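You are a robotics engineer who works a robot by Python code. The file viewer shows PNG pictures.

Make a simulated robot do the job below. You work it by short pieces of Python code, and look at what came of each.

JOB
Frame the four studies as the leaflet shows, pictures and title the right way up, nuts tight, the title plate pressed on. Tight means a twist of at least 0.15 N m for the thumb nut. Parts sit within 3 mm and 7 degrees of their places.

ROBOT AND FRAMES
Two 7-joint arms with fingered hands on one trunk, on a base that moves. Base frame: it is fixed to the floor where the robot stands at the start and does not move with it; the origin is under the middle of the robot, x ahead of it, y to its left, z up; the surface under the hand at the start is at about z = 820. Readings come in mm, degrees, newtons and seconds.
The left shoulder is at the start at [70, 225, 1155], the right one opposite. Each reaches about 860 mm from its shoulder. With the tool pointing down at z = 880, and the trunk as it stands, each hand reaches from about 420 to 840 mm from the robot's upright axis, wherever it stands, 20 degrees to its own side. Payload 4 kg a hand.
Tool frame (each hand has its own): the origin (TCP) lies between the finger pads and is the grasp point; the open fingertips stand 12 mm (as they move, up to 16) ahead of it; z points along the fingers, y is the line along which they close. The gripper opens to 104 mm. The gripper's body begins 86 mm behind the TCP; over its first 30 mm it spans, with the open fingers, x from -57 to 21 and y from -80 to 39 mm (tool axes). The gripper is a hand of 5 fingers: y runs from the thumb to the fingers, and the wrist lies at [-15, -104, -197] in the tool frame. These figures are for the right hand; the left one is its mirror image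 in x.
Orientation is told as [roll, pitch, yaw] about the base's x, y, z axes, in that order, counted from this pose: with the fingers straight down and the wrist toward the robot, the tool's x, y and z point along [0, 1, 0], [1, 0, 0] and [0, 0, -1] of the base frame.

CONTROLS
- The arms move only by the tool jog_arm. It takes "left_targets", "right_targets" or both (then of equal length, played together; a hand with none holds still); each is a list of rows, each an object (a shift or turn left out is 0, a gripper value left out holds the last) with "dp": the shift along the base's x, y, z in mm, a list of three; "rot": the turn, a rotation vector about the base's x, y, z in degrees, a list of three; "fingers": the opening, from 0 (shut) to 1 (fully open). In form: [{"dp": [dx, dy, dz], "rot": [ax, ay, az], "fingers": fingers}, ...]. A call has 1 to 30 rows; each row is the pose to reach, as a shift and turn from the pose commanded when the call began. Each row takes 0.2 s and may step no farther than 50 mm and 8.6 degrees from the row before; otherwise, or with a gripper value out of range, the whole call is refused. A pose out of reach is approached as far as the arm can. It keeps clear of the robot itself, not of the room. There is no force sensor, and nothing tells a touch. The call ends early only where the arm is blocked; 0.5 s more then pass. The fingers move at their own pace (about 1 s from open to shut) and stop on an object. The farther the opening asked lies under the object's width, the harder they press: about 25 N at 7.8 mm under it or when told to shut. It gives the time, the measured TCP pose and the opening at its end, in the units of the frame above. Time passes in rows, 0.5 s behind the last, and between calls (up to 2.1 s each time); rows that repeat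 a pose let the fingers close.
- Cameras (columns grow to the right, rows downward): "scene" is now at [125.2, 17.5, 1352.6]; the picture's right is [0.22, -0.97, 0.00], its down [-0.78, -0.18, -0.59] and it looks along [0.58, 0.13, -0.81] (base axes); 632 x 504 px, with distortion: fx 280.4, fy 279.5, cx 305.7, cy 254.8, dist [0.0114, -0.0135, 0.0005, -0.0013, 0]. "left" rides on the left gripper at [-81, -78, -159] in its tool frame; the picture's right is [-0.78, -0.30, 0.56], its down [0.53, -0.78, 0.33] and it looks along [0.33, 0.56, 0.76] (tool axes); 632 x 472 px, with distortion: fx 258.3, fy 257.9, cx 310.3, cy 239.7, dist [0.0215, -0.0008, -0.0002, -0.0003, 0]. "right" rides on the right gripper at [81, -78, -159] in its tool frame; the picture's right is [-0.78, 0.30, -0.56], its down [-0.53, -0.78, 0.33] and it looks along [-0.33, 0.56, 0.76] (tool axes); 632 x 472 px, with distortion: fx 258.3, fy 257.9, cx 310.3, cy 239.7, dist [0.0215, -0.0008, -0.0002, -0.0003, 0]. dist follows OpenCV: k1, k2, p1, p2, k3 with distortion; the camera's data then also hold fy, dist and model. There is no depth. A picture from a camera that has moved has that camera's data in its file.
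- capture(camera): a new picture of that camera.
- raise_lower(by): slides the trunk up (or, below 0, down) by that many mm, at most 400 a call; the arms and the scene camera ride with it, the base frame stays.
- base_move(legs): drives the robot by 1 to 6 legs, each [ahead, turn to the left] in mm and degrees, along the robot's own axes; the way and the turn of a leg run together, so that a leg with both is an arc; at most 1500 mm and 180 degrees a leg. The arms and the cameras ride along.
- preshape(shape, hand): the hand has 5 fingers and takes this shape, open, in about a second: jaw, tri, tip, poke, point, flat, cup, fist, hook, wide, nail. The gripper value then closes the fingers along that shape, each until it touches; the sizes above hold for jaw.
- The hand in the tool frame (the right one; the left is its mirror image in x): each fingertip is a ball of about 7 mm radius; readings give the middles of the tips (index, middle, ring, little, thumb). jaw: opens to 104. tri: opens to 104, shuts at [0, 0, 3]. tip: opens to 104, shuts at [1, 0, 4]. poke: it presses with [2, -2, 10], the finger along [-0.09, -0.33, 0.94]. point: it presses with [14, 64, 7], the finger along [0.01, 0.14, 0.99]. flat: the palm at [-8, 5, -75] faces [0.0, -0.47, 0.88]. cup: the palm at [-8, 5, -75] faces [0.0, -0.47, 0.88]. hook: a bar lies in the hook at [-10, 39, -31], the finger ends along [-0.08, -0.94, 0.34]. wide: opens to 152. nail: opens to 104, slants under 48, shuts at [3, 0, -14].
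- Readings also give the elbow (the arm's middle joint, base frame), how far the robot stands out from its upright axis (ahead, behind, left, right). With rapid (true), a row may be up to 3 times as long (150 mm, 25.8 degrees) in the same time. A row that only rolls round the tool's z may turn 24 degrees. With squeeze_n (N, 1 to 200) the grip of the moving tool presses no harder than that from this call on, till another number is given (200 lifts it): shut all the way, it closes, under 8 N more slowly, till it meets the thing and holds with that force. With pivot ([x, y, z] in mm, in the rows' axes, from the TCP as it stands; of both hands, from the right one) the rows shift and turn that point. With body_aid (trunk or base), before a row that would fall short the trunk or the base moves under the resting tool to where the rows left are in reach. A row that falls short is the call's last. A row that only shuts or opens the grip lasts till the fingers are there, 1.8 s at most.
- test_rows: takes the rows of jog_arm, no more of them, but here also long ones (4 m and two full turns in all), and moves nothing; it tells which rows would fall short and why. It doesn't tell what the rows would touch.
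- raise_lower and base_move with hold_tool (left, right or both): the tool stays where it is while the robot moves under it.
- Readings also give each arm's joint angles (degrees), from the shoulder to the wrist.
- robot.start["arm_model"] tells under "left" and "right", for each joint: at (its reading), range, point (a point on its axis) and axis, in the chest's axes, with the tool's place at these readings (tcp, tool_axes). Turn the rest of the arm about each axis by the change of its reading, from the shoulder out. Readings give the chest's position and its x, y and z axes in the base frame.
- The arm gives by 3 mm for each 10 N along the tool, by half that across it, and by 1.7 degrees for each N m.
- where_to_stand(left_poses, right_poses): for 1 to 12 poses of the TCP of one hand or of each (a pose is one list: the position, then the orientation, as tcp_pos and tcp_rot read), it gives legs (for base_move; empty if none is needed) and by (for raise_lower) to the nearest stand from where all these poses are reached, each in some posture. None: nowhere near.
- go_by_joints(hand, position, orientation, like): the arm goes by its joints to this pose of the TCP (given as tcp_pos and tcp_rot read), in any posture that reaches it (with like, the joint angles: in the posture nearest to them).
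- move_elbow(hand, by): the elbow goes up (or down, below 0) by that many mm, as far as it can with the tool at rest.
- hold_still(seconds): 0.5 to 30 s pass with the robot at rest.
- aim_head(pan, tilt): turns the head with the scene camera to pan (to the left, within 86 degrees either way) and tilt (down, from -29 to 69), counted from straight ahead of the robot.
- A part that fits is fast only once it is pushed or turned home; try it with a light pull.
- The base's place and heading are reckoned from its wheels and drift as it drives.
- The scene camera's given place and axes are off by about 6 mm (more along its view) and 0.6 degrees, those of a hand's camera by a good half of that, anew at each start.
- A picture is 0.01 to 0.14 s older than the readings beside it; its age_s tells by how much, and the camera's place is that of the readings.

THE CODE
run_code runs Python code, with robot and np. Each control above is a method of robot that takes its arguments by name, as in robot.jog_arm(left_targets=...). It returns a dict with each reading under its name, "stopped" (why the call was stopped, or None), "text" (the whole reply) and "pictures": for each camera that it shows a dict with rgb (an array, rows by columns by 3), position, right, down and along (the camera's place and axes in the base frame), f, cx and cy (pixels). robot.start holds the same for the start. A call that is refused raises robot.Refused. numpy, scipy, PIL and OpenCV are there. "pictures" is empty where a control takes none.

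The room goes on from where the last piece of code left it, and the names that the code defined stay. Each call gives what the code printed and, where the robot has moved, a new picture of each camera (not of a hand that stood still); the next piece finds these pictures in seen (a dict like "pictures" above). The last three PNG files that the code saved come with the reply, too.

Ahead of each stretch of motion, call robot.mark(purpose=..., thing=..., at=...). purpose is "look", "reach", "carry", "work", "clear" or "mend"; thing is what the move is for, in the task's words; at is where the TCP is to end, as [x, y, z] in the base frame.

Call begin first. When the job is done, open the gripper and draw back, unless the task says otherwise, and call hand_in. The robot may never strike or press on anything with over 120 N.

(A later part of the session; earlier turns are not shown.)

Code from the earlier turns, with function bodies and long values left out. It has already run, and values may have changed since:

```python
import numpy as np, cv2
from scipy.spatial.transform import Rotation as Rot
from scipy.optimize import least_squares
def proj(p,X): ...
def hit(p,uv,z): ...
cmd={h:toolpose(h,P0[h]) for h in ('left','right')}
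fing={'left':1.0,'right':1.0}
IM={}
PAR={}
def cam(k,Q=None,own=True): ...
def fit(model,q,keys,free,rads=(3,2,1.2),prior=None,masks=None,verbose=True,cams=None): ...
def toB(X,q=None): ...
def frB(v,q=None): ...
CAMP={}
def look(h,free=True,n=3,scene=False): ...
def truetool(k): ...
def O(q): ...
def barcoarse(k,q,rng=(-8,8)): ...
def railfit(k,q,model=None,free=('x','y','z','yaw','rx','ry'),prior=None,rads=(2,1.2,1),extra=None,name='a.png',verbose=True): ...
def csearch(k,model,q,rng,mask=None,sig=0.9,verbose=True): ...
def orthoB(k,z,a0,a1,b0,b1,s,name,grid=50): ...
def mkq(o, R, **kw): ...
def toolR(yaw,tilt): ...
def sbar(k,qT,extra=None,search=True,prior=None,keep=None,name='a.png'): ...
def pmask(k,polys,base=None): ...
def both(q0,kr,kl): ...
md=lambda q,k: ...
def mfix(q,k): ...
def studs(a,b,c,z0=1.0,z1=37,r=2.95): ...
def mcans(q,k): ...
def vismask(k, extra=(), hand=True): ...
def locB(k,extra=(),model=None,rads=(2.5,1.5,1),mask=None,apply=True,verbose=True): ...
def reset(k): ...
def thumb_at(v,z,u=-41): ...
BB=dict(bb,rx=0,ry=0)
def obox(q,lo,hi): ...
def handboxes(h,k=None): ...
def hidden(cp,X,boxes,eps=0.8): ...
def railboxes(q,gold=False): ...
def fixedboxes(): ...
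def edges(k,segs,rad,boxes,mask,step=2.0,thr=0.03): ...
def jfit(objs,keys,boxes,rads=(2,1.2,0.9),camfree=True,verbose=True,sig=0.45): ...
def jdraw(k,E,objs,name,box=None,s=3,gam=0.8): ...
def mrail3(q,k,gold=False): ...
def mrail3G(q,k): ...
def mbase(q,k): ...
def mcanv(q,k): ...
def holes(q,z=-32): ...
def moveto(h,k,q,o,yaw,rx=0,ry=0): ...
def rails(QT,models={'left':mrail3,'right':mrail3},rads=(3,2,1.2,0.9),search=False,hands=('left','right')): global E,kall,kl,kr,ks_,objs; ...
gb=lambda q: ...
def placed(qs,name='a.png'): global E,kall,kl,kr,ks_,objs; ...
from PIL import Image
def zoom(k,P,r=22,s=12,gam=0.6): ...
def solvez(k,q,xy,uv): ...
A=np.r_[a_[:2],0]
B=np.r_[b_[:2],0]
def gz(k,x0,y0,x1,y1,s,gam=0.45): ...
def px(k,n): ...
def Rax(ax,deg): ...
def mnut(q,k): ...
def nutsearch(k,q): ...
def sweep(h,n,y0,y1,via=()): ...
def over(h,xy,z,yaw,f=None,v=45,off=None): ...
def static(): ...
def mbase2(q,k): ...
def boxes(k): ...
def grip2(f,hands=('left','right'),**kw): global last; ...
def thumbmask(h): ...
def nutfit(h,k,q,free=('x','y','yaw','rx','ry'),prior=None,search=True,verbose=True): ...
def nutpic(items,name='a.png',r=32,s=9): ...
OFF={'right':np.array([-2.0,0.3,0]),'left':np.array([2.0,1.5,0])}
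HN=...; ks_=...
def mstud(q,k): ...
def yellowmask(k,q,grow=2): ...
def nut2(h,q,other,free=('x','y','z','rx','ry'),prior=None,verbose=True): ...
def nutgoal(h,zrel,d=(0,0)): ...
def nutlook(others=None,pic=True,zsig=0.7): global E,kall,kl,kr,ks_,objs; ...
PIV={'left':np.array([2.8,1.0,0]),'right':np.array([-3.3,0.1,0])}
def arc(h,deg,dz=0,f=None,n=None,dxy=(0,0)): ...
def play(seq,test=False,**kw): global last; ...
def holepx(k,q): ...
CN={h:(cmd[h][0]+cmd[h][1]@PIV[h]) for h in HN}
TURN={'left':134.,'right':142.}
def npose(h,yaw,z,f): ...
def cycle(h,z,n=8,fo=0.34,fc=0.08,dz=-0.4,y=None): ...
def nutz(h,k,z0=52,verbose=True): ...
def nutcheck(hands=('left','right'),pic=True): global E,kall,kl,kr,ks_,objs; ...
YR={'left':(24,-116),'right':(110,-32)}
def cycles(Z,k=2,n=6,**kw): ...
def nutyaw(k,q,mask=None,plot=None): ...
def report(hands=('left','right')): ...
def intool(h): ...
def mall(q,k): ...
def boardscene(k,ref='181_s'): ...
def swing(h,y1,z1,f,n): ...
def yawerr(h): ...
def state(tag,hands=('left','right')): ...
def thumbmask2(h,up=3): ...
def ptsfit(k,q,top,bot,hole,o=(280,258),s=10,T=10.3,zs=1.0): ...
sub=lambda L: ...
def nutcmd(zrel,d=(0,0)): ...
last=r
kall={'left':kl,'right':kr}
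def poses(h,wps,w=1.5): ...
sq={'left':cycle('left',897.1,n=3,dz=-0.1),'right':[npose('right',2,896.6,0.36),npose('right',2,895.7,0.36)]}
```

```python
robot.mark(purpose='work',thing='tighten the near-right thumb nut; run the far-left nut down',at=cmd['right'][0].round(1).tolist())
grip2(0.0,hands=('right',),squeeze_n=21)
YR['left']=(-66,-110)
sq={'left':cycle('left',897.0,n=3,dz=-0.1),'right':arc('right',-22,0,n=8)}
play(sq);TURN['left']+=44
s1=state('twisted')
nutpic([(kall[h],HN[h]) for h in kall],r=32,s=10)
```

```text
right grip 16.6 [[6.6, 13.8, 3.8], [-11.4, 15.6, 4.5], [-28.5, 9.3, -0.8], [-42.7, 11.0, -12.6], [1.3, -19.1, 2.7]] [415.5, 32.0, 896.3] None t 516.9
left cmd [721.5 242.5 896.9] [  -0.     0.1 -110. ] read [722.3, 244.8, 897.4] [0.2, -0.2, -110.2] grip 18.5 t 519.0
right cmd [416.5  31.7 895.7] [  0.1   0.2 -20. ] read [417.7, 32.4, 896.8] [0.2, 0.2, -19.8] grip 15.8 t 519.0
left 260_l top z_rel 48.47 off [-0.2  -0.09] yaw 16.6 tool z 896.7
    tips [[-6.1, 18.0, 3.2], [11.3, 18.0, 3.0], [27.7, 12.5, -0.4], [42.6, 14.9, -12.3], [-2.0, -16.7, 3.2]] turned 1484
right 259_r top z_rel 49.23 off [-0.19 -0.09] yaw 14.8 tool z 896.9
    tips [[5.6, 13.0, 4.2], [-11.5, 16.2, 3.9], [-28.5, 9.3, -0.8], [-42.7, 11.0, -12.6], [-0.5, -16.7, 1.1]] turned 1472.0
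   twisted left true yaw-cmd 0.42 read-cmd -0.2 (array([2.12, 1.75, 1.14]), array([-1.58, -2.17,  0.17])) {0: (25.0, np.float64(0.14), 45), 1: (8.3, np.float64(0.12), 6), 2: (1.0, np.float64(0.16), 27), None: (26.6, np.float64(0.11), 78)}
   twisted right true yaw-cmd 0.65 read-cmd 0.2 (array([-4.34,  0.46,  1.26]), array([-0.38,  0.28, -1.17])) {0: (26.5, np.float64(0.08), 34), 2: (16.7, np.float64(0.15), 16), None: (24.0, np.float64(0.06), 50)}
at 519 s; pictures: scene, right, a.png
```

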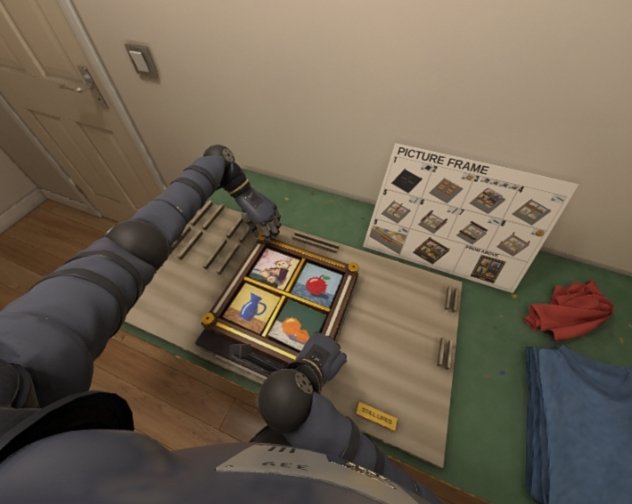

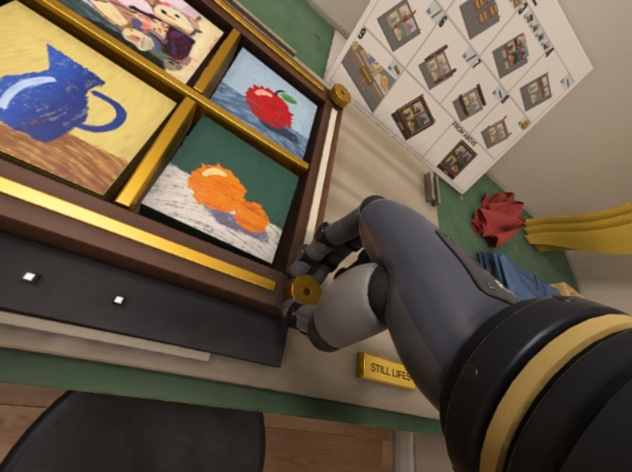

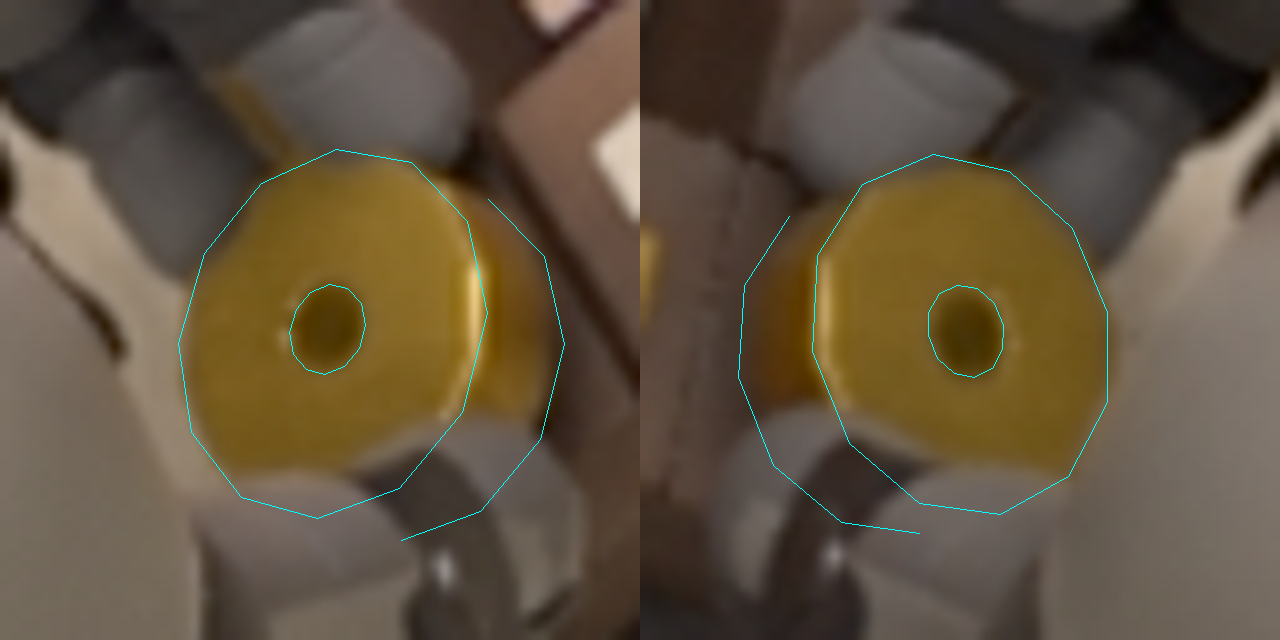

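```python
sq={'left':cycle('left',896.9,n=3,dz=-0.1),'right':[(cmd['right'][0],cmd['right'][1],0.36)]}
play(sq);TURN['left']+=44
s2=state('opened')
nutpic([(kall[h],HN[h]) for h in kall],r=32,s=10)
print('springback right',s1['right']['yaw']-s2['right']['yaw'])
```

```text
left cmd [721.5 242.5 896.8] [  -0.     0.1 -110. ] read [724.5, 243.0, 897.2] [0.3, 0.2, -109.4] grip 21.6 t 522.7
right cmd [416.5  31.7 895.7] [  0.1   0.2 -20. ] read [417.5, 31.7, 896.7] [0.3, 0.1, -19.8] grip 36.8 t 522.7
left 262_l top z_rel 46.2 off [-0.06 -0.03] yaw 12.8 tool z 898.0
    tips [[-5.0, 18.1, 4.1], [11.4, 15.3, 1.5], [27.7, 13.1, -0.2], [42.4, 16.4, -11.9], [3.8, -16.9, 2.1]] turned 1528
right 261_r top z_rel 46.33 off [0.04 0.03] yaw 10.9 tool z 897.0
    tips [[6.6, 24.6, 3.9], [-11.3, 26.1, 4.2], [-27.8, 26.2, -0.4], [-43.0, 28.0, -11.9], [-0.3, -26.6, 2.6]] turned 1472.0
   opened left true yaw-cmd 0.4 read-cmd 0.6 (array([1.45, 0.67, 2.44]), array([-1.84, -0.92, -1.24])) {0: (11.9, np.float64(0.11), 14), None: (9.7, np.float64(0.04), 17)}
   opened right true yaw-cmd 0.2 read-cmd 0.2 (array([-2.22,  2.11,  1.34]), array([ 1.86,  1.72, -1.25])) {2: (0.1, np.float64(0.33), 9), None: (0.1, np.float64(0.33), 9)}
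springback right 0.4547380034000277
at 523 s; pictures: scene, right, left, a.png
```

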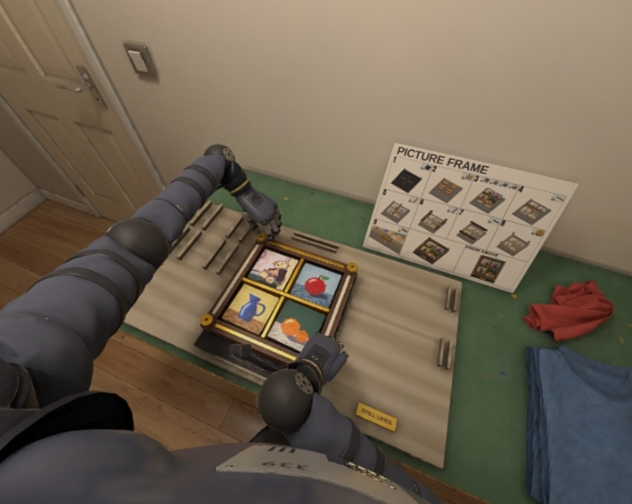

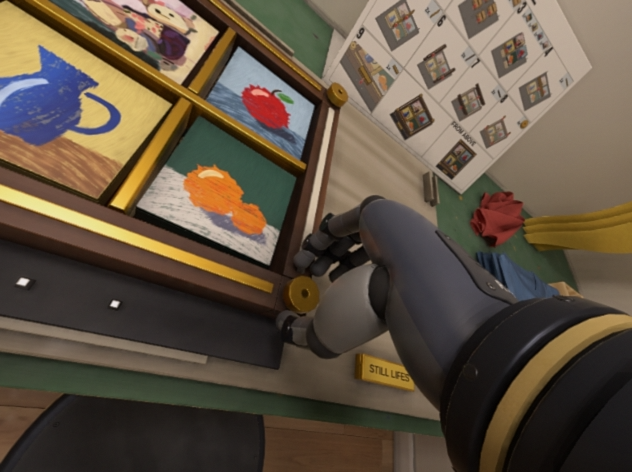

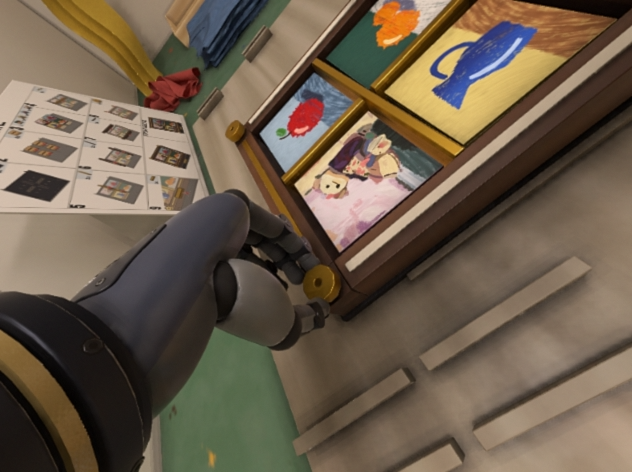

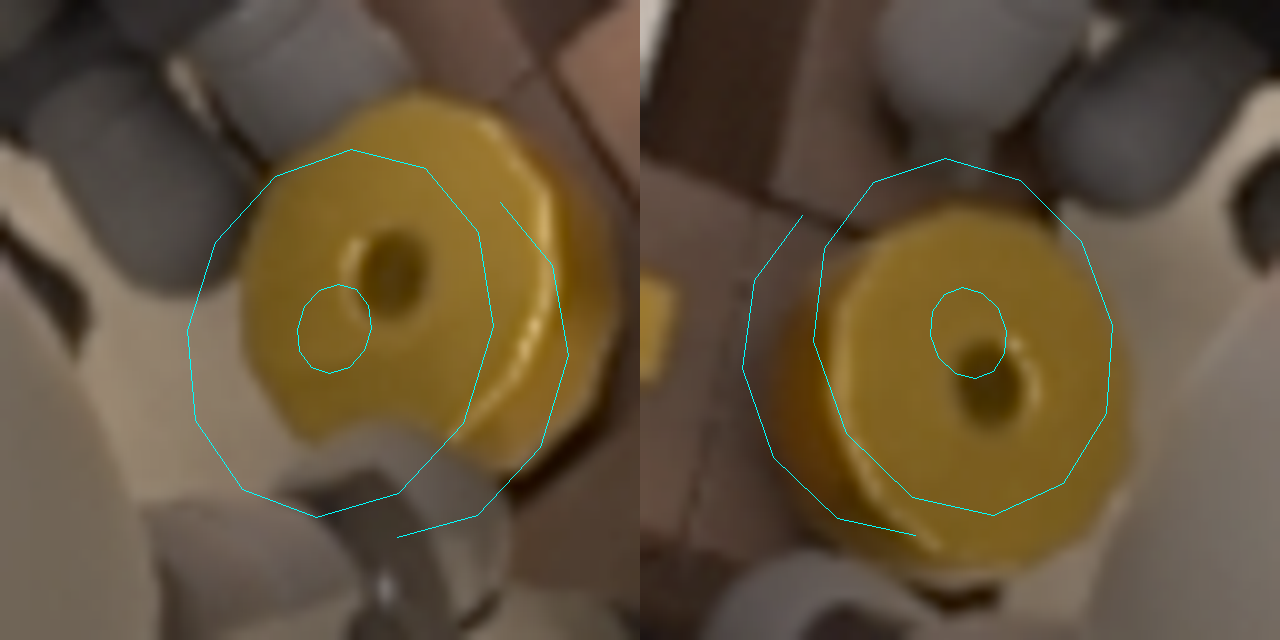

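```python
S=Image.new('RGB',(1500,1000))
st=robot.start['pictures']['scene']['rgb']
S.paste(Image.fromarray(st).resize((948,756)),(0,0))
S.save('a.png')
print(ks_)
im=gz(ks_,170,215,400,410,5,0.7);im.save('b.png')
```

```text
261_s
at 523 s; pictures: a.png, b.png
```

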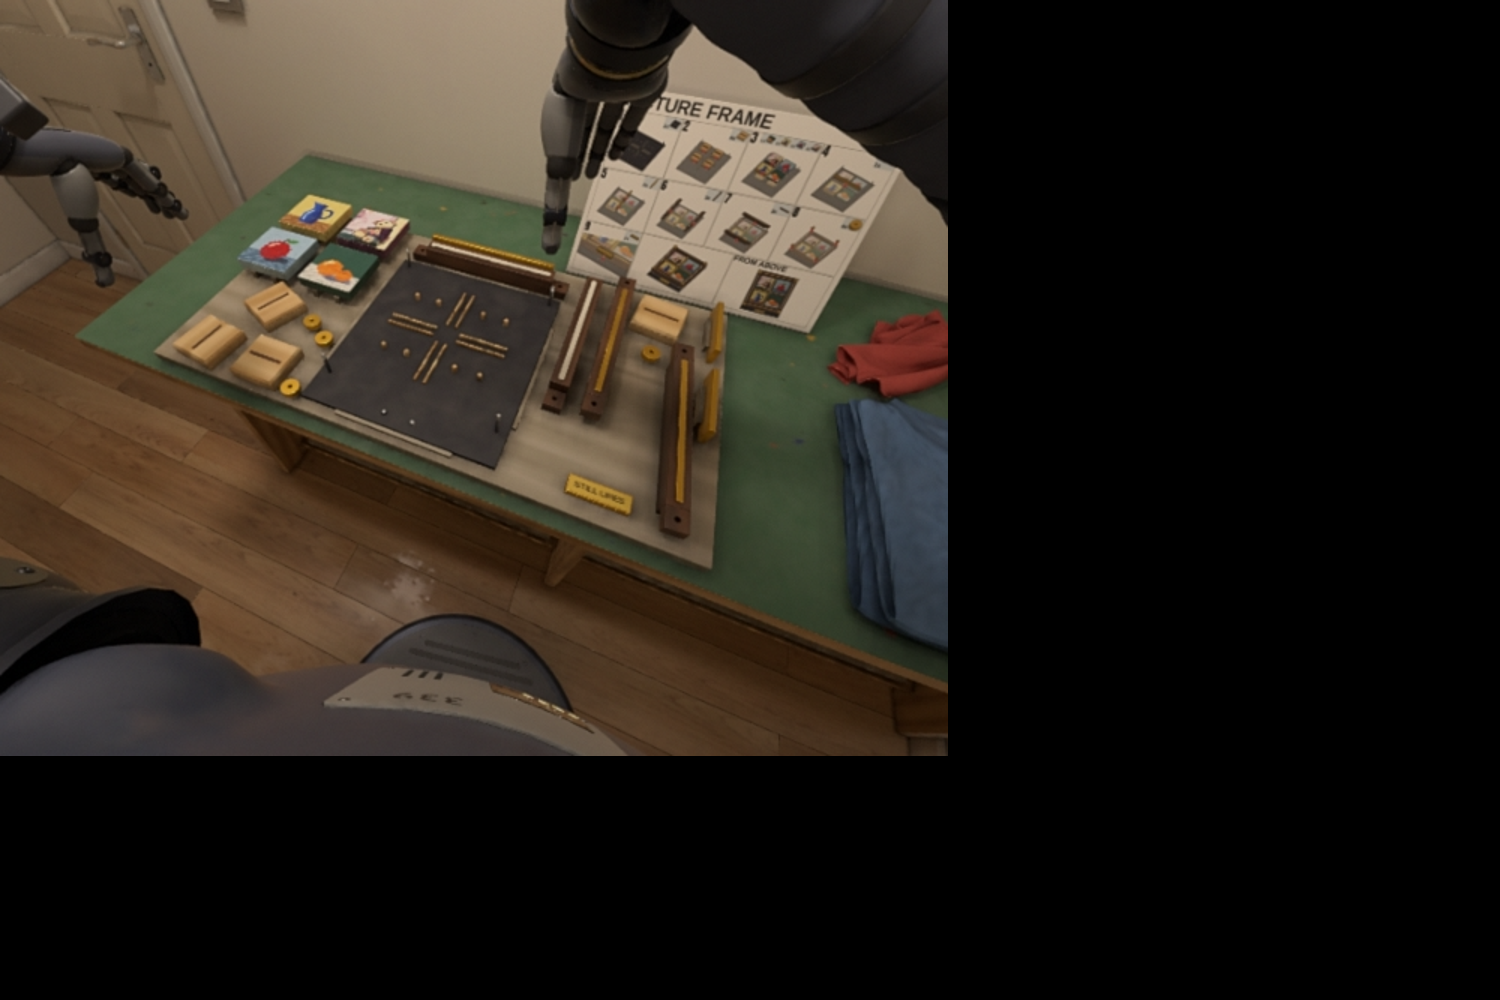

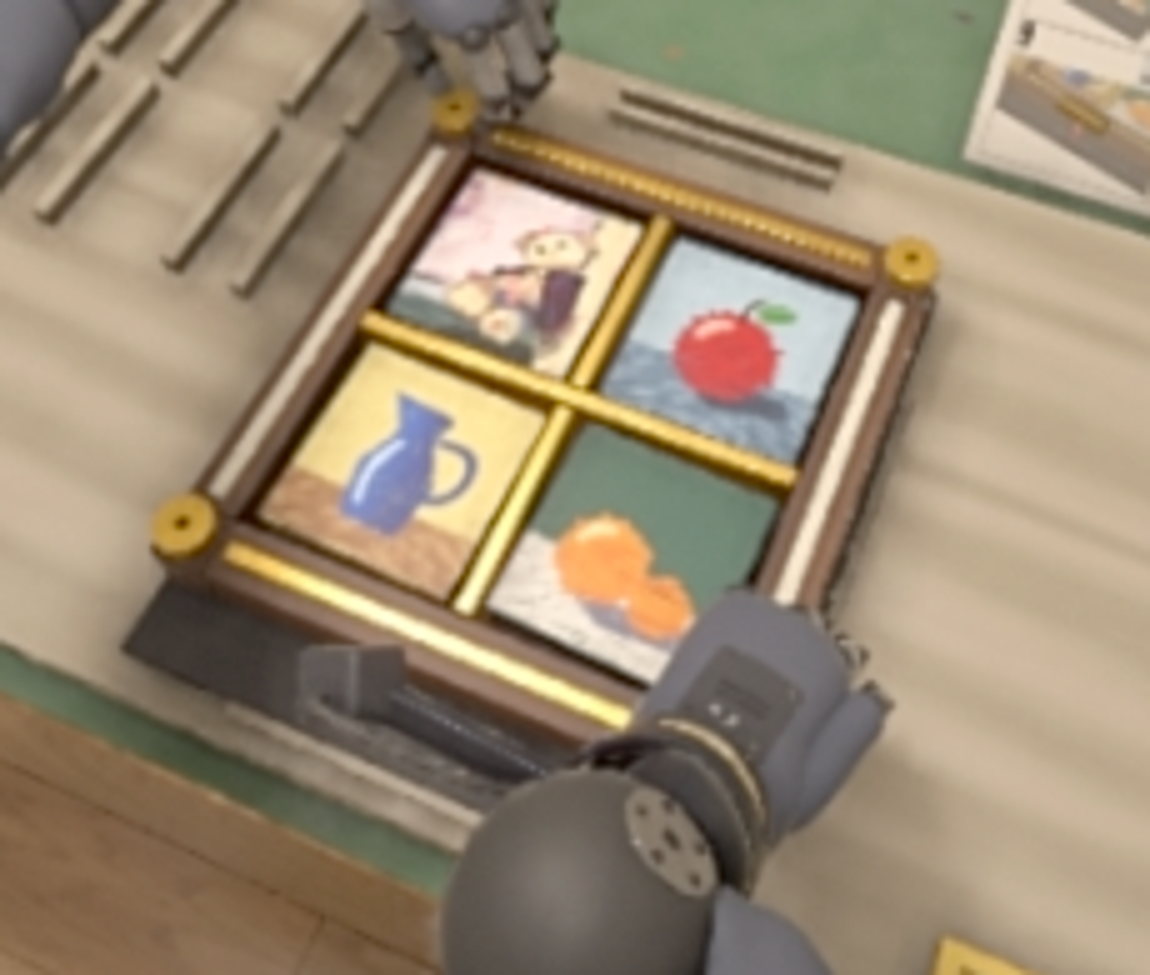

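```python
for k in ['239_s','251_s','253_s','255_s','259_s']:
    boardscene(k)
def boardscene2(k,d0,ref='181_s'):
    for b in 'tr':
        for i in range(3): PAR[f'{k}{b}{i}']=PAR[f'{ref}{b}{i}']
    CAMP.pop(k,None);p=frB([d0[0],d0[1],0],BB)
    o={'b':dict(model=mall,q=dict(BB,x=p[0],y=p[1]),free=('x','y','yaw'))}
    jfit(o,[k],boxes,rads=(3,2,1.2,0.9),camfree=False,verbose=False);q=o['b']['q']
    d=toB(O(q),BB);print(k,'board shift a,b',d[:2].round(2),'yaw',round(q['yaw']-BB['yaw'],2));return q
qb=boardscene2('261_s',(-4,1))
```

```text
239_s board shift a,b [-0.18 -0.15] yaw -0.75
251_s board shift a,b [ 0.2  -0.31] yaw -0.66
253_s board shift a,b [0.07 0.08] yaw -0.74
255_s board shift a,b [-0.01  0.12] yaw -0.57
259_s board shift a,b [-0.08 -0.01] yaw -0.49
261_s board shift a,b [-2.58  0.88] yaw -0.06
at 523 s; pictures: none, as the robot has not moved
```

```python
def campose_raw(k):
    return cam(k)
def bgshift(k1,k2,polys,show=True):
    g1=cv2.cvtColor(np.clip(IM[k1]['rgb'],0,255).astype(np.uint8),cv2.COLOR_RGB2GRAY);g2=cv2.cvtColor(np.clip(IM[k2]['rgb'],0,255).astype(np.uint8),cv2.COLOR_RGB2GRAY)
    g2=np.clip(g2.astype(float)*g1.mean()/g2.mean(),0,255).astype(np.uint8)
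    p=cam(k1);X=[];U=[];U1=[]
    for poly,dep in polys:
        m=np.zeros(g1.shape,np.uint8);cv2.fillPoly(m,[np.array(poly,np.int32)],255)
        f=cv2.goodFeaturesToTrack(g1,60,0.02,5,mask=m)
        if f is None: continue
        f2,st,_=cv2.calcOpticalFlowPyrLK(g1,g2,f,None,winSize=(15,15),maxLevel=2,criteria=(3,50,0.001))
        for a,b,s_ in zip(f[:,0],f2[:,0],st[:,0]):
            if not s_: continue
            P=np.array(hit(p,a[None].astype(float),dep)).reshape(-1,3)[0] if np.isscalar(dep) else None
            if P is None:
                P0_=np.array(hit(p,a[None].astype(float),p['position'][2]-100)).reshape(-1,3)[0];d=P0_-p['position']
                if (d@p['_R'][:,2])<0: d=-d
                P=p['position']+d*((dep[1]-np.dot(dep[0],p['position']))/np.dot(dep[0],d))
            X.append(P);U.append(b);U1.append(a)
    X=np.array(X);U=np.array(U);U1=np.array(U1);t,Rr=truetool(k1)
    base=proj(p,X)
    def res(x):
        dR=Rot.from_rotvec(x[3:],degrees=True).as_matrix()
        Xn=t+(X-t-x[:3])@dR
        return ((proj(p,Xn)-base)-(U-U1)).ravel()
    so=least_squares(res,np.zeros(6),loss='soft_l1',f_scale=0.1);sd=np.sqrt(np.diag(np.linalg.inv(so.jac.T@so.jac)))*np.median(np.abs(so.fun))*1.5
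    print(k1,'->',k2,'n',len(X),'dt',so.x[:3].round(2),'drot',so.x[3:].round(3),'sd',sd.round(3),'mad',np.median(np.abs(so.fun)).round(3));return so.x
```

```text
at 523 s; pictures: none, as the robot has not moved
```

```python
nl=np.array([-0.9,0.16,0.4]);LEAF=(nl,nl@np.array([800,-80,820.]))
polys=[([(345,75),(385,5),(530,5),(585,68),(462,185)],LEAF),([(470,195),(530,190),(530,250),(560,290),(500,290),(470,250)],840),([(356,350),(405,350),(410,392),(356,385)],849),([(275,428),(410,440),(410,468),(275,468)],0),([(420,168),(442,168),(442,208),(420,208)],843),([(10,345),(215,350),(215,368),(10,350)],843)]
x=bgshift('259_r','261_r',polys)
```

```text
259_r -> 261_r n 206 dt [ 1.56 -1.68  0.57] drot [-0.023  0.022 -0.186] sd [0.031 0.033 0.047 0.005 0.004 0.004] mad 0.076
at 523 s; pictures: none, as the robot has not moved
```

```python
def rectify(k,q,r=18,s=14,z=0):
    g=np.linspace(-r,r,2*r*s);aa,bb=np.meshgrid(-g,-g,indexing='ij')
    P=O(q)+aa[...,None]*A+bb[...,None]*B+[0,0,z]
    u=proj(cam(k),P.reshape(-1,3)).reshape(2*r*s,2*r*s,2).astype(np.float32)
    im=cv2.remap(IM[k]['rgb'].astype(np.float32),u[...,0],u[...,1],cv2.INTER_LANCZOS4)
    return Image.fromarray((np.clip((np.clip(im,0,255)/255)**0.7*1.5,0,1)*255).astype(np.uint8))
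def nutfree(h,k,q0,z):
    q=dict(q0,z=z,rx=0,ry=0,Tn=10.5);m=thumbmask(h) if last[h+'_grip_width']<0 else None
    q=csearch(k,mnut,q,dict(u=(8,1),v=(8,1),yaw=(12.5,5)),mask=thumbmask(h),verbose=False)
    return fit(mnut,q,[k],('x','y','yaw'),rads=(2,1.2,1),masks={k:thumbmask(h)},verbose=False)
ks=['253_r','255_r','257_r','259_r','261_r'];S=Image.new('RGB',(504*3,504*2));QQ={}
for i,k in enumerate(ks):
    q=nutfree('right',k,HN['right'],896.0);QQ[k]=q
    print(k,O(q).round(1),round(q['yaw']%30,1),nutyaw(k,q,thumbmask('right') if k in('253_r','259_r') else None))
    S.paste(rectify(k,q),(i%3*504,i//3*504))
S.save('a.png')
```

```text
253_r [415.5  26.8 896. ] 1.3 {0: (4.4, np.float64(0.08), 84), 2: (25.3, np.float64(0.14), 31), None: (2.0, np.float64(0.06), 117)}
255_r [415.6  26.7 896. ] 12.1 {0: (25.3, np.float64(0.15), 61), 1: (2.6, np.float64(0.05), 47), 2: (27.1, np.float64(0.19), 52), None: (26.8, np.float64(0.11), 160)}
257_r [415.6  26.8 896. ] 23.9 {0: (27.9, np.float64(0.13), 70), 1: (28.4, np.float64(0.15), 43), 2: (25.9, np.float64(0.16), 44), None: (27.7, np.float64(0.14), 157)}
259_r [425.2  31.  896. ] 4.6 {0: (23.6, np.float64(0.04), 15), 2: (23.6, np.float64(0.11), 10), None: (23.6, np.float64(0.05), 25)}
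261_r [411.6  26.9 896. ] 14.9 {0: (14.0, np.float64(0.14), 84), 1: (18.3, np.float64(0.05), 47), 2: (14.9, np.float64(0.15), 36), None: (14.7, np.float64(0.11), 167)}
at 523 s; pictures: a.png
```

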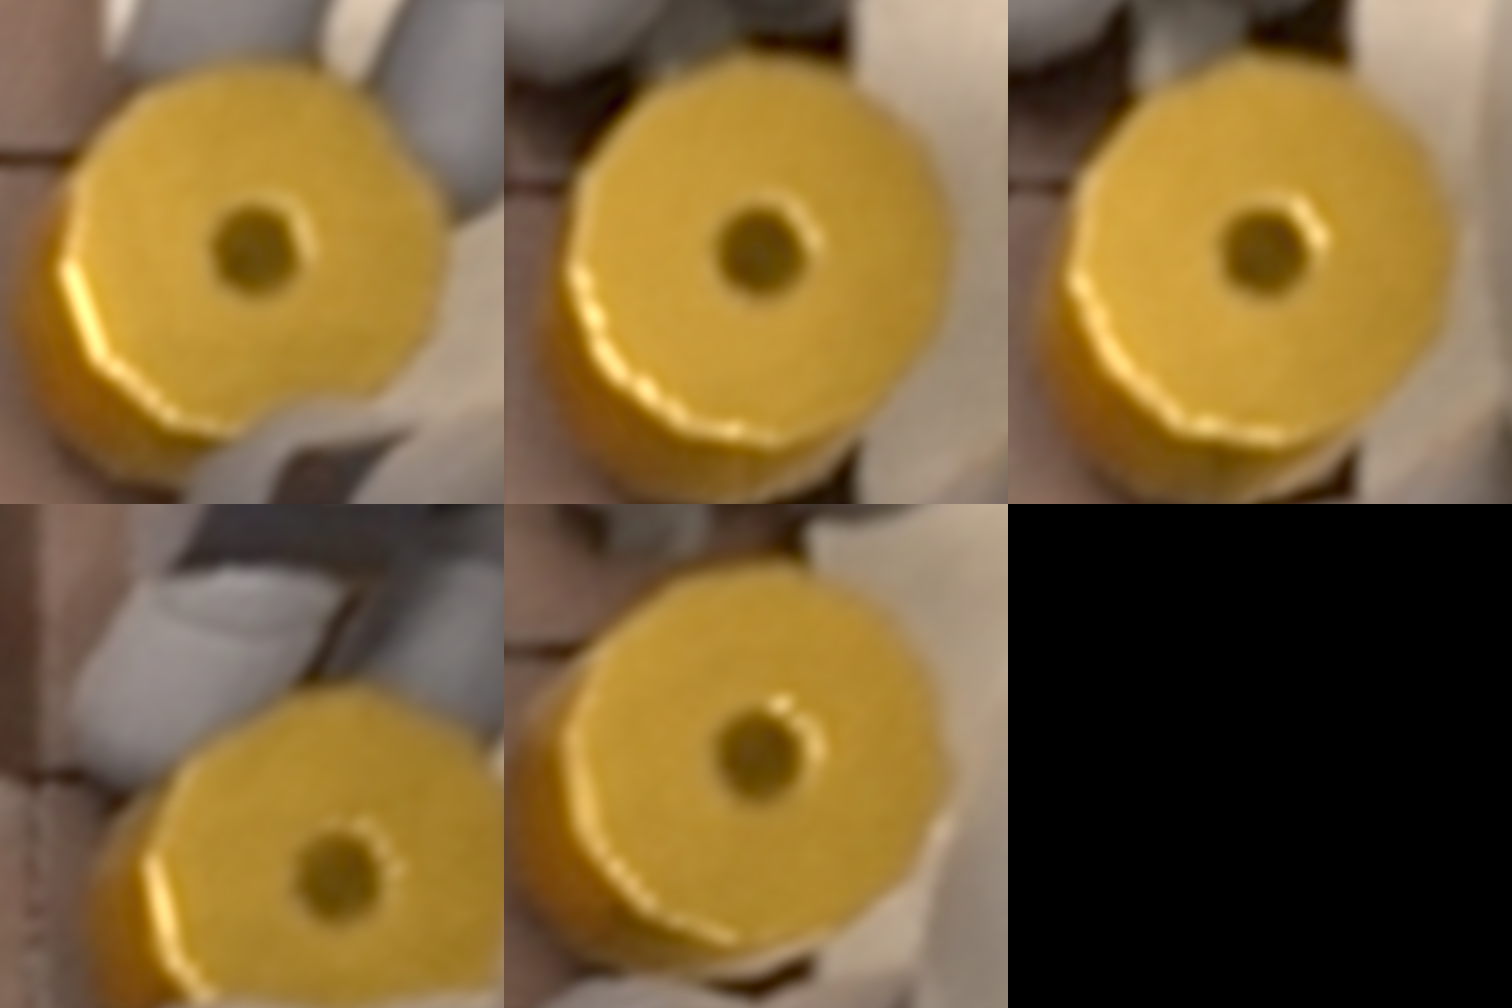

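```python
def nutin(h,k,dz):
    t,Rr=truetool(k);p=t+Rr@np.array([OFF[h][0],0.5,dz])
    q=dict(HN[h],x=p[0],y=p[1],z=p[2],rx=0,ry=0,Tn=10.5);m=thumbmask(h)
    q=csearch(k,mnut,q,dict(u=(8,1),v=(8,1),yaw=(12.5,5)),mask=m,verbose=False)
    q=fit(mnut,q,[k],('x','y','yaw'),rads=(2,1.2,1),masks={k:m},verbose=False)
    v=Rr.T@(O(q)-t);print(h,k,'in tool',v.round(2),'yaw',nutyaw(k,q,m if fing[h]<0.2 else None).get(None));return q,v
qr,vr=nutin('right','261_r',1.2);ql,vl=nutin('left','262_l',1.2)
nutpic([('262_l',ql),('261_r',qr)])
polysL=[([(2,85),(160,115),(200,195),(170,210),(2,208)],LEAF),([(160,10),(250,5),(205,90),(150,110)],840),([(400,290),(600,240),(630,260),(630,470),(290,470),(290,420)],842),([(160,400),(230,400),(230,470),(160,470)],820)]
x=bgshift('260_l','262_l',polysL)
```

```text
right 261_r in tool [-3.96 -1.55  1.2 ] yaw (14.3, np.float64(0.1), 167)
left 262_l in tool [-6.17  0.31  1.18] yaw (7.7, np.float64(0.08), 116)
260_l -> 262_l n 184 dt [ 5.42 -2.68 -0.25] drot [ 0.037 -0.413  0.595] sd [0.044 0.037 0.099 0.009 0.018 0.005] mad 0.111
at 523 s; pictures: a.png
```

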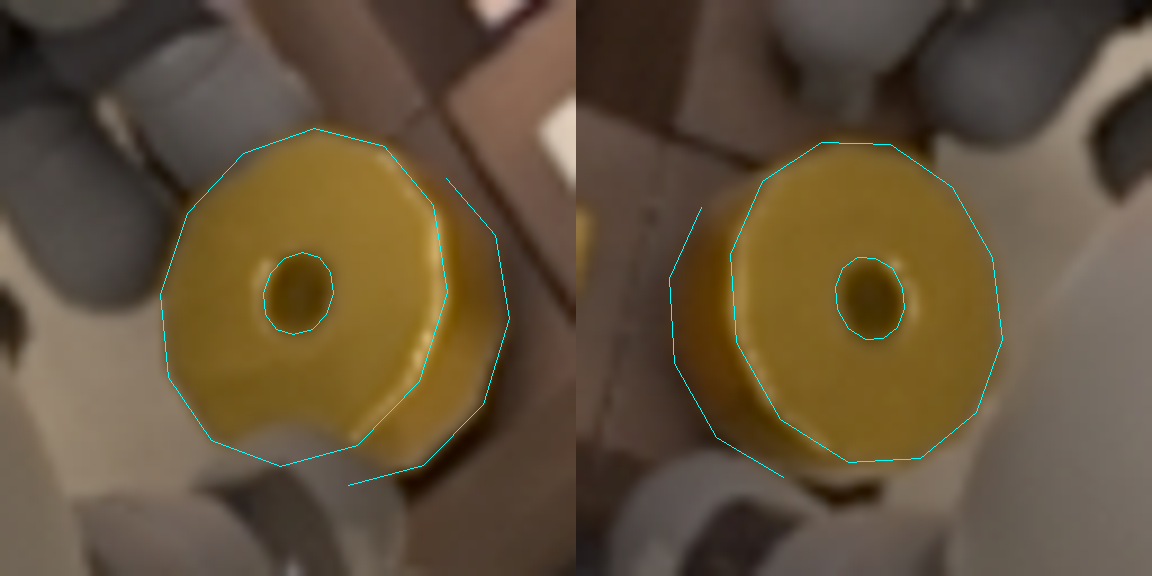

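```python
CN['left']=cmd['left'][0]+cmd['left'][1]@np.array([-0.17,1.0,0]);PIV['left']=np.array([3.0,0.6,0])
CN['right']=cmd['right'][0]+cmd['right'][1]@np.array([-3.96,-1.55,0]);PIV['right']=np.array([-3.4,0.4,0])
pl,Rl=cmd['left']
sq={'left':[(pl,Rl,0.36),npose('left',-104,896.9,0.36),npose('left',-96,896.9,0.36),npose('left',-89,896.8,0.36),npose('left',-88,896.2,0.36)],
    'right':[npose('right',-19,896.2,0.36),npose('right',-12,896.4,0.36),npose('right',-5,896.4,0.36),npose('right',1,896.3,0.36),npose('right',2,895.6,0.36)]}
robot.mark(purpose='work',thing='tighten the far-left and near-right thumb nuts',at=sq['left'][-1][0].round(1).tolist())
play(sq)
kr=look('right',free=False,scene=True,n=6);kl=look('left',free=False,n=6);ks_=kr[:-1]+'s';kall={'left':kl,'right':kr}
qr,vr=nutin('right',kr,0.9);ql,vl=nutin('left',kl,0.9);boardscene2(ks_,(-2.5,1))
S=Image.new('RGB',(1008,504));S.paste(rectify(kl,ql),(0,0));S.paste(rectify(kr,qr),(504,0));S.save('a.png')
```

```text
left cmd [718.  242.1 896.2] [ -0.    0.1 -88. ] read [718.1, 242.9, 897.2] [0.0, 0.2, -88.2] grip 39.3 t 524.9
right cmd [413.1  31.9 895.6] [0.1 0.2 2. ] read [412.6, 28.0, 896.4] [-0.5, 0.1, 1.6] grip 37.7 t 524.9
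263_r tool [412.5   26.45 896.59] [-0.43  0.16  1.52] cmd-meas [ 0.64  5.41 -0.98] [0.56 0.05 0.48] tips [[6.1, 25.3, 3.7], [-11.2, 25.5, 3.8], [-27.8, 26.2, -0.4], [-43.0, 28.0, -11.9], [-0.3, -26.6, 2.6]] w 37.7
264_l tool [719.22 242.45 895.78] [  0.     0.38 -88.14] cmd-meas [-1.23 -0.39  0.42] [-0.28  0.03  0.14] tips [[-5.8, 26.2, 4.1], [11.5, 24.9, 3.8], [28.5, 25.7, -0.2], [42.6, 28.0, -12.1], [-0.1, -27.3, 1.4]] w 39.3
right 263_r in tool [1.04 3.07 0.86] yaw (15.2, np.float64(0.05), 161)
left 264_l in tool [ 3.49 -1.01  0.91] yaw (12.8, np.float64(0.04), 154)
263_s board shift a,b [-0.15  0.29] yaw -0.25
at 525 s; pictures: scene, right, left, a.png
```

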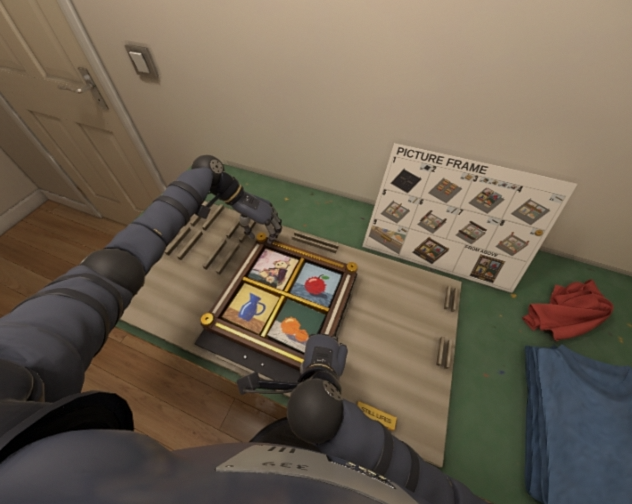

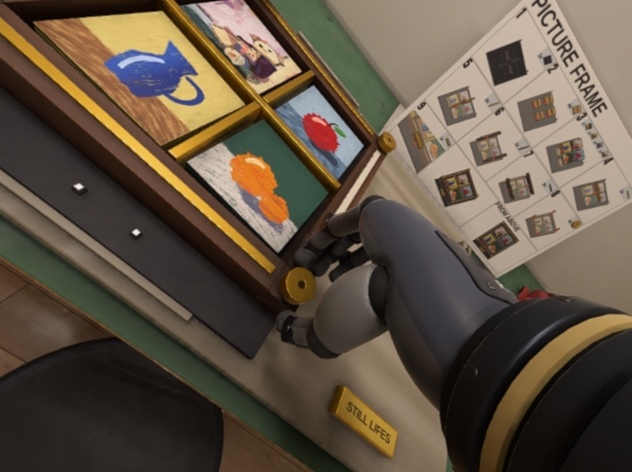

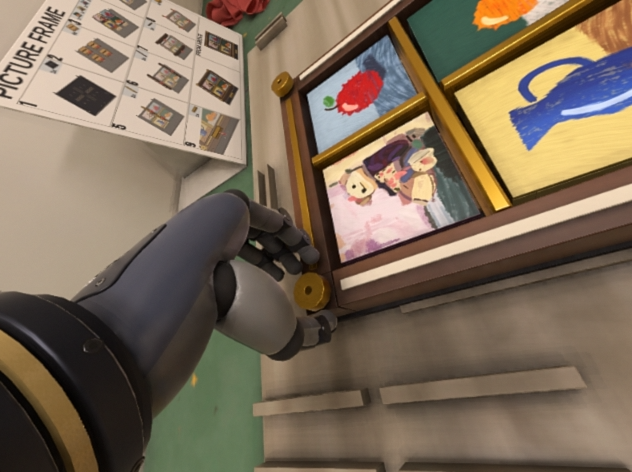

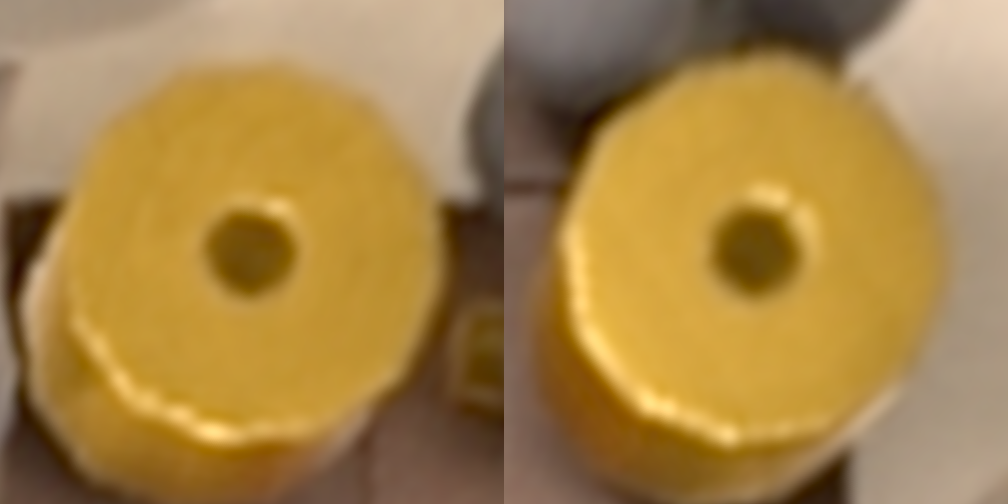

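```python
CN['right']=CN['right']+[1.0,0.0,0];CN['left']=CN['left']+[0.4,1.4,0]
robot.mark(purpose='mend',thing='free the fingernail from the stripe and centre on the thumb nuts',at=npose('right',-5,896.9,0.36)[0].round(1).tolist())
play({'left':[npose('left',-88,896.9,0.36)],'right':[npose('right',-5,896.0,0.36),npose('right',-5,896.9,0.36)]})
kr=look('right',free=False,scene=True,n=6);kl=look('left',free=False,n=6);ks_=kr[:-1]+'s';kall={'left':kl,'right':kr}
qr,vr=nutin('right',kr,2.0);ql,vl=nutin('left',kl,1.4);boardscene2(ks_,(-1,1))
S=Image.new('RGB',(1008,504));S.paste(rectify(kl,ql),(0,0));S.paste(rectify(kr,qr),(504,0));S.save('a.png');K0=dict(kall);Q0={'left':ql,'right':qr}
```

```text
left cmd [718.4 243.5 896.9] [ -0.    0.1 -88. ] read [719.3, 244.2, 898.1] [0.0, 0.4, -88.2] grip 39.3 t 525.7
right cmd [414.6  31.9 896.9] [ 0.1  0.2 -5. ] read [412.5, 29.6, 896.6] [-0.1, 0.5, -5.2] grip 37.4 t 525.7
265_r tool [412.46  29.84 897.06] [ 0.12  0.42 -5.21] cmd-meas [ 2.09  2.07 -0.15] [-0.01 -0.22  0.21] tips [[6.1, 25.3, 3.7], [-10.4, 25.5, 4.8], [-27.8, 26.2, -0.4], [-43.0, 28.0, -11.9], [-0.3, -26.6, 2.6]] w 37.4
266_l tool [718.64 244.33 896.45] [ -0.05   0.28 -88.09] cmd-meas [-0.25 -0.87  0.46] [-0.18 -0.02  0.09] tips [[-5.8, 26.2, 4.1], [11.5, 24.9, 3.8], [28.5, 25.7, -0.2], [42.6, 28.0, -12.1], [-0.1, -27.3, 1.4]] w 39.3
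right 265_r in tool [-1.03  3.23  1.98] yaw (15.4, np.float64(0.08), 147)
left 266_l in tool [-6.06  5.03  1.38] yaw (18.5, np.float64(0.35), 12)
265_s board shift a,b [-0.38 -0.17] yaw -0.22
at 526 s; pictures: scene, right, a.png
```

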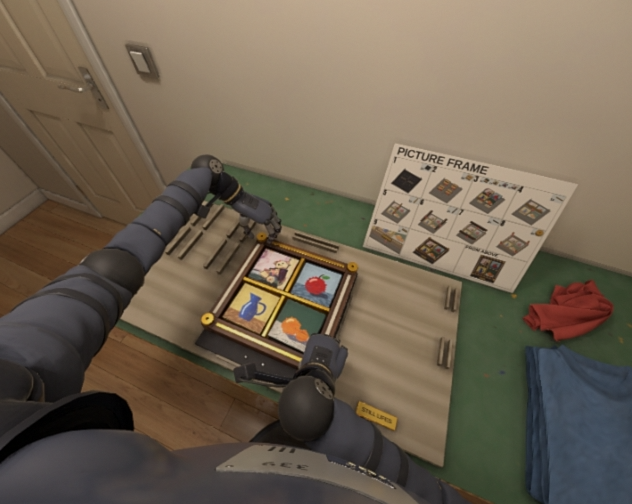

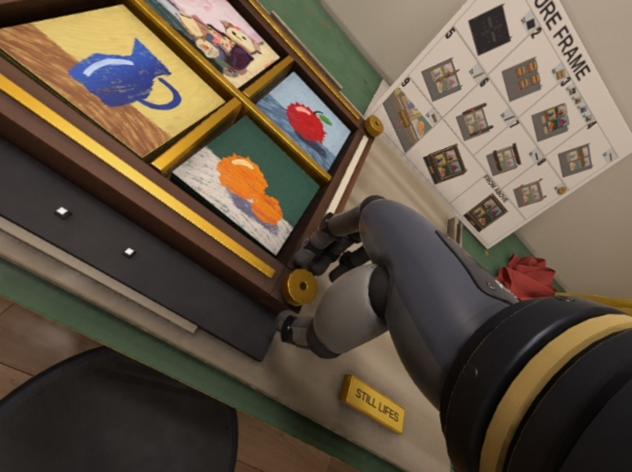

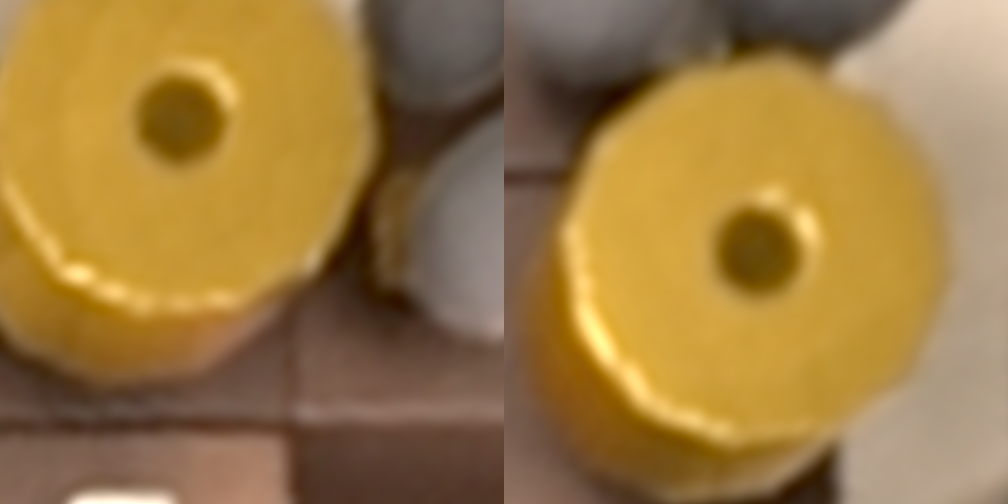

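```python
t,Rr=truetool(kl);p=t+Rr@np.array([3.3,0.3,1.4]);ql=fit(mnut,dict(ql,x=p[0],y=p[1]),[kl],('x','y','yaw'),rads=(2,1.2,1),verbose=False);Q0['left']=ql
print((Rr.T@(O(ql)-t)).round(2),nutyaw(kl,ql))
play({'right':[npose('right',-9.5,897.2,0.36),npose('right',-9.5,896.9,0.36)]})
robot.mark(purpose='work',thing='tighten the far-left and near-right thumb nuts',at=cmd['right'][0].round(1).tolist())
print(look('right',free=False))
grip2(0.0,squeeze_n=21)
sq={'left':arc('left',-22,0,n=7),'right':arc('right',-21,0,n=7)}
print(play(sq,test=True))
kr=look('right',free=False,n=6);kl=look('left',free=False,n=6);K1={'left':kl,'right':kr}
```

```text
[4.14 1.96 1.39] {0: (12.2, np.float64(0.16), 54), 1: (17.3, np.float64(0.11), 33), 2: (7.7, np.float64(0.11), 38), None: (13.1, np.float64(0.11), 125)}
right cmd [414.8  31.9 896.9] [ 0.1  0.2 -9.5] read [414.8, 31.2, 898.2] [0.1, 0.1, -9.3] grip 38.0 t 526.4
267_r tool [413.67  31.43 899.1 ] [ 0.2   0.16 -9.37] cmd-meas [ 1.15  0.47 -2.2 ] [-0.06  0.05 -0.13] tips [[6.1, 25.3, 3.7], [-10.7, 26.3, 4.0], [-27.8, 26.2, -0.4], [-43.0, 28.0, -11.9], [-0.3, -26.6, 2.6]] w 38.0
267_r
left grip 20.2 [[-5.8, 16.2, 4.0], [10.9, 18.7, 4.0], [28.2, 11.1, -0.1], [42.7, 14.2, -12.1], [-0.1, -16.8, 2.8]] [719.0, 244.3, 895.4] None t 528.1
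right grip 19.3 [[6.3, 16.5, 3.8], [-10.4, 16.8, 4.3], [-28.4, 11.0, 0.1], [-43.3, 13.1, -12.6], [2.1, -17.6, 1.3]] [415.2, 31.3, 898.1] None t 528.1
every row is in reach
True
268_r tool [414.15  31.58 898.92] [ 0.18  0.09 -9.45] cmd-meas [ 0.68  0.32 -2.01] [-0.03  0.11 -0.05] tips [[6.3, 16.5, 3.8], [-10.4, 16.8, 4.3], [-28.4, 11.0, 0.1], [-43.3, 13.1, -12.6], [2.1, -17.6, 1.3]] w 19.3
269_l tool [718.9  245.25 895.49] [ -0.1    0.27 -88.32] cmd-meas [-0.51 -1.78  1.41] [-0.16 -0.07  0.32] tips [[-5.8, 16.2, 4.0], [10.9, 18.7, 4.0], [28.2, 11.1, -0.1], [42.7, 14.2, -12.1], [-0.1, -16.8, 2.8]] w 20.2
at 528 s; pictures: scene, right, left
```

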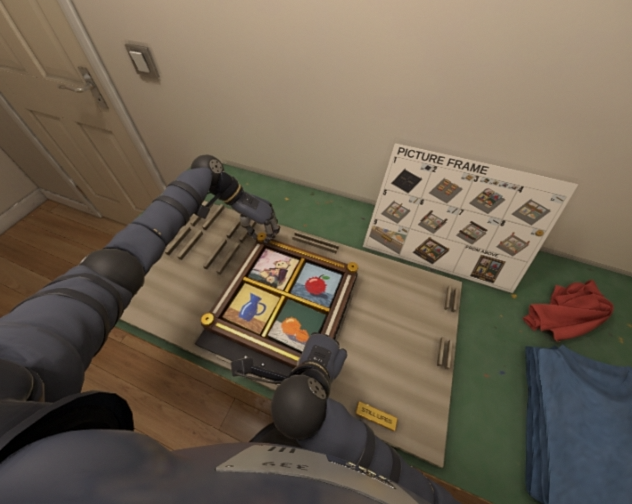

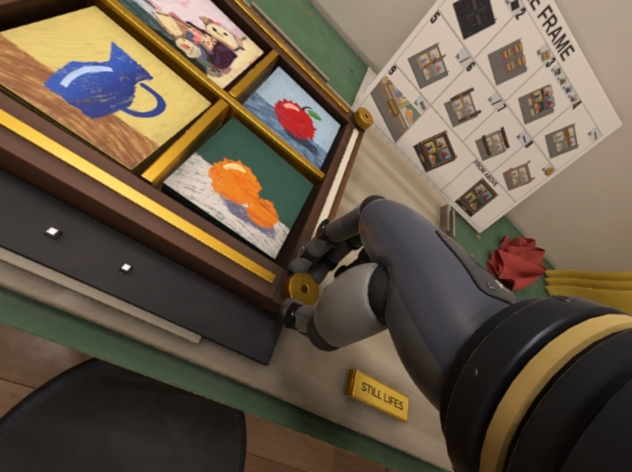

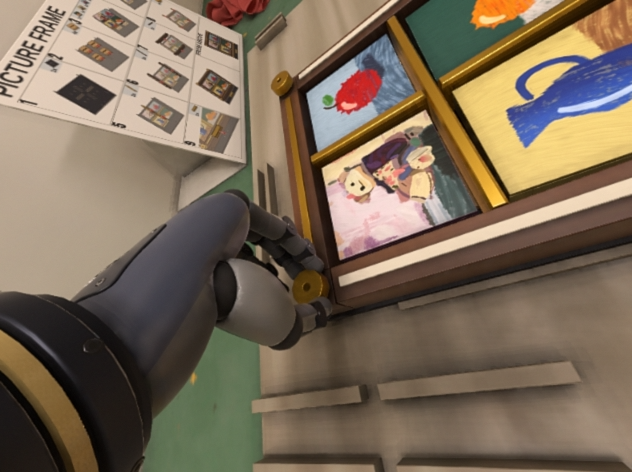

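```python
sq={'left':arc('left',-22,0,n=7),'right':arc('right',-21,-0.6,n=7)}
play(sq)
kr=look('right',free=False,n=6,scene=True);kl=look('left',free=False,n=6);K2={'left':kl,'right':kr};ks_=kr[:-1]+'s'
qr,vr=nutin('right',kr,2.0);ql,vl=nutin('left',kl,0.5);boardscene2(ks_,(-1,1))
nutpic([(kl,ql),(kr,qr)])
```

```text
left cmd [718.8 244.6 896.9] [  -0.     0.1 -110. ] read [719.6, 245.5, 895.8] [0.0, 0.1, -109.9] grip 16.2 t 530.0
right cmd [416.   31.6 896.3] [  0.1   0.2 -30.5] read [416.9, 32.9, 898.2] [0.4, 0.1, -30.5] grip 19.0 t 530.0
270_r tool [416.05  32.27 895.83] [  0.59   0.04 -30.58] cmd-meas [-0.01 -0.66  0.48] [-0.31  0.37  0.08] tips [[7.6, 14.8, 4.1], [-10.4, 16.8, 4.3], [-28.4, 11.0, 0.1], [-43.3, 13.1, -12.6], [0.2, -15.9, 2.3]] w 19.0
271_l tool [720.9  246.18 895.56] [  -0.      0.18 -109.77] cmd-meas [-2.11 -1.62  1.34] [-0.06  0.06 -0.23] tips [[-5.4, 14.7, 4.9], [10.9, 16.2, 4.1], [27.4, 9.6, 0.1], [43.2, 13.4, -12.1], [-3.9, -15.2, 2.4]] w 16.2
right 270_r in tool [-3.93  1.39  1.99] yaw (1.7, np.float64(0.06), 47)
left 271_l in tool [-4.06  6.18  0.48] yaw (19.7, np.float64(0.15), 13)
270_s board shift a,b [-0.67  0.19] yaw -0.08
at 530 s; pictures: scene, right, left, a.png
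```

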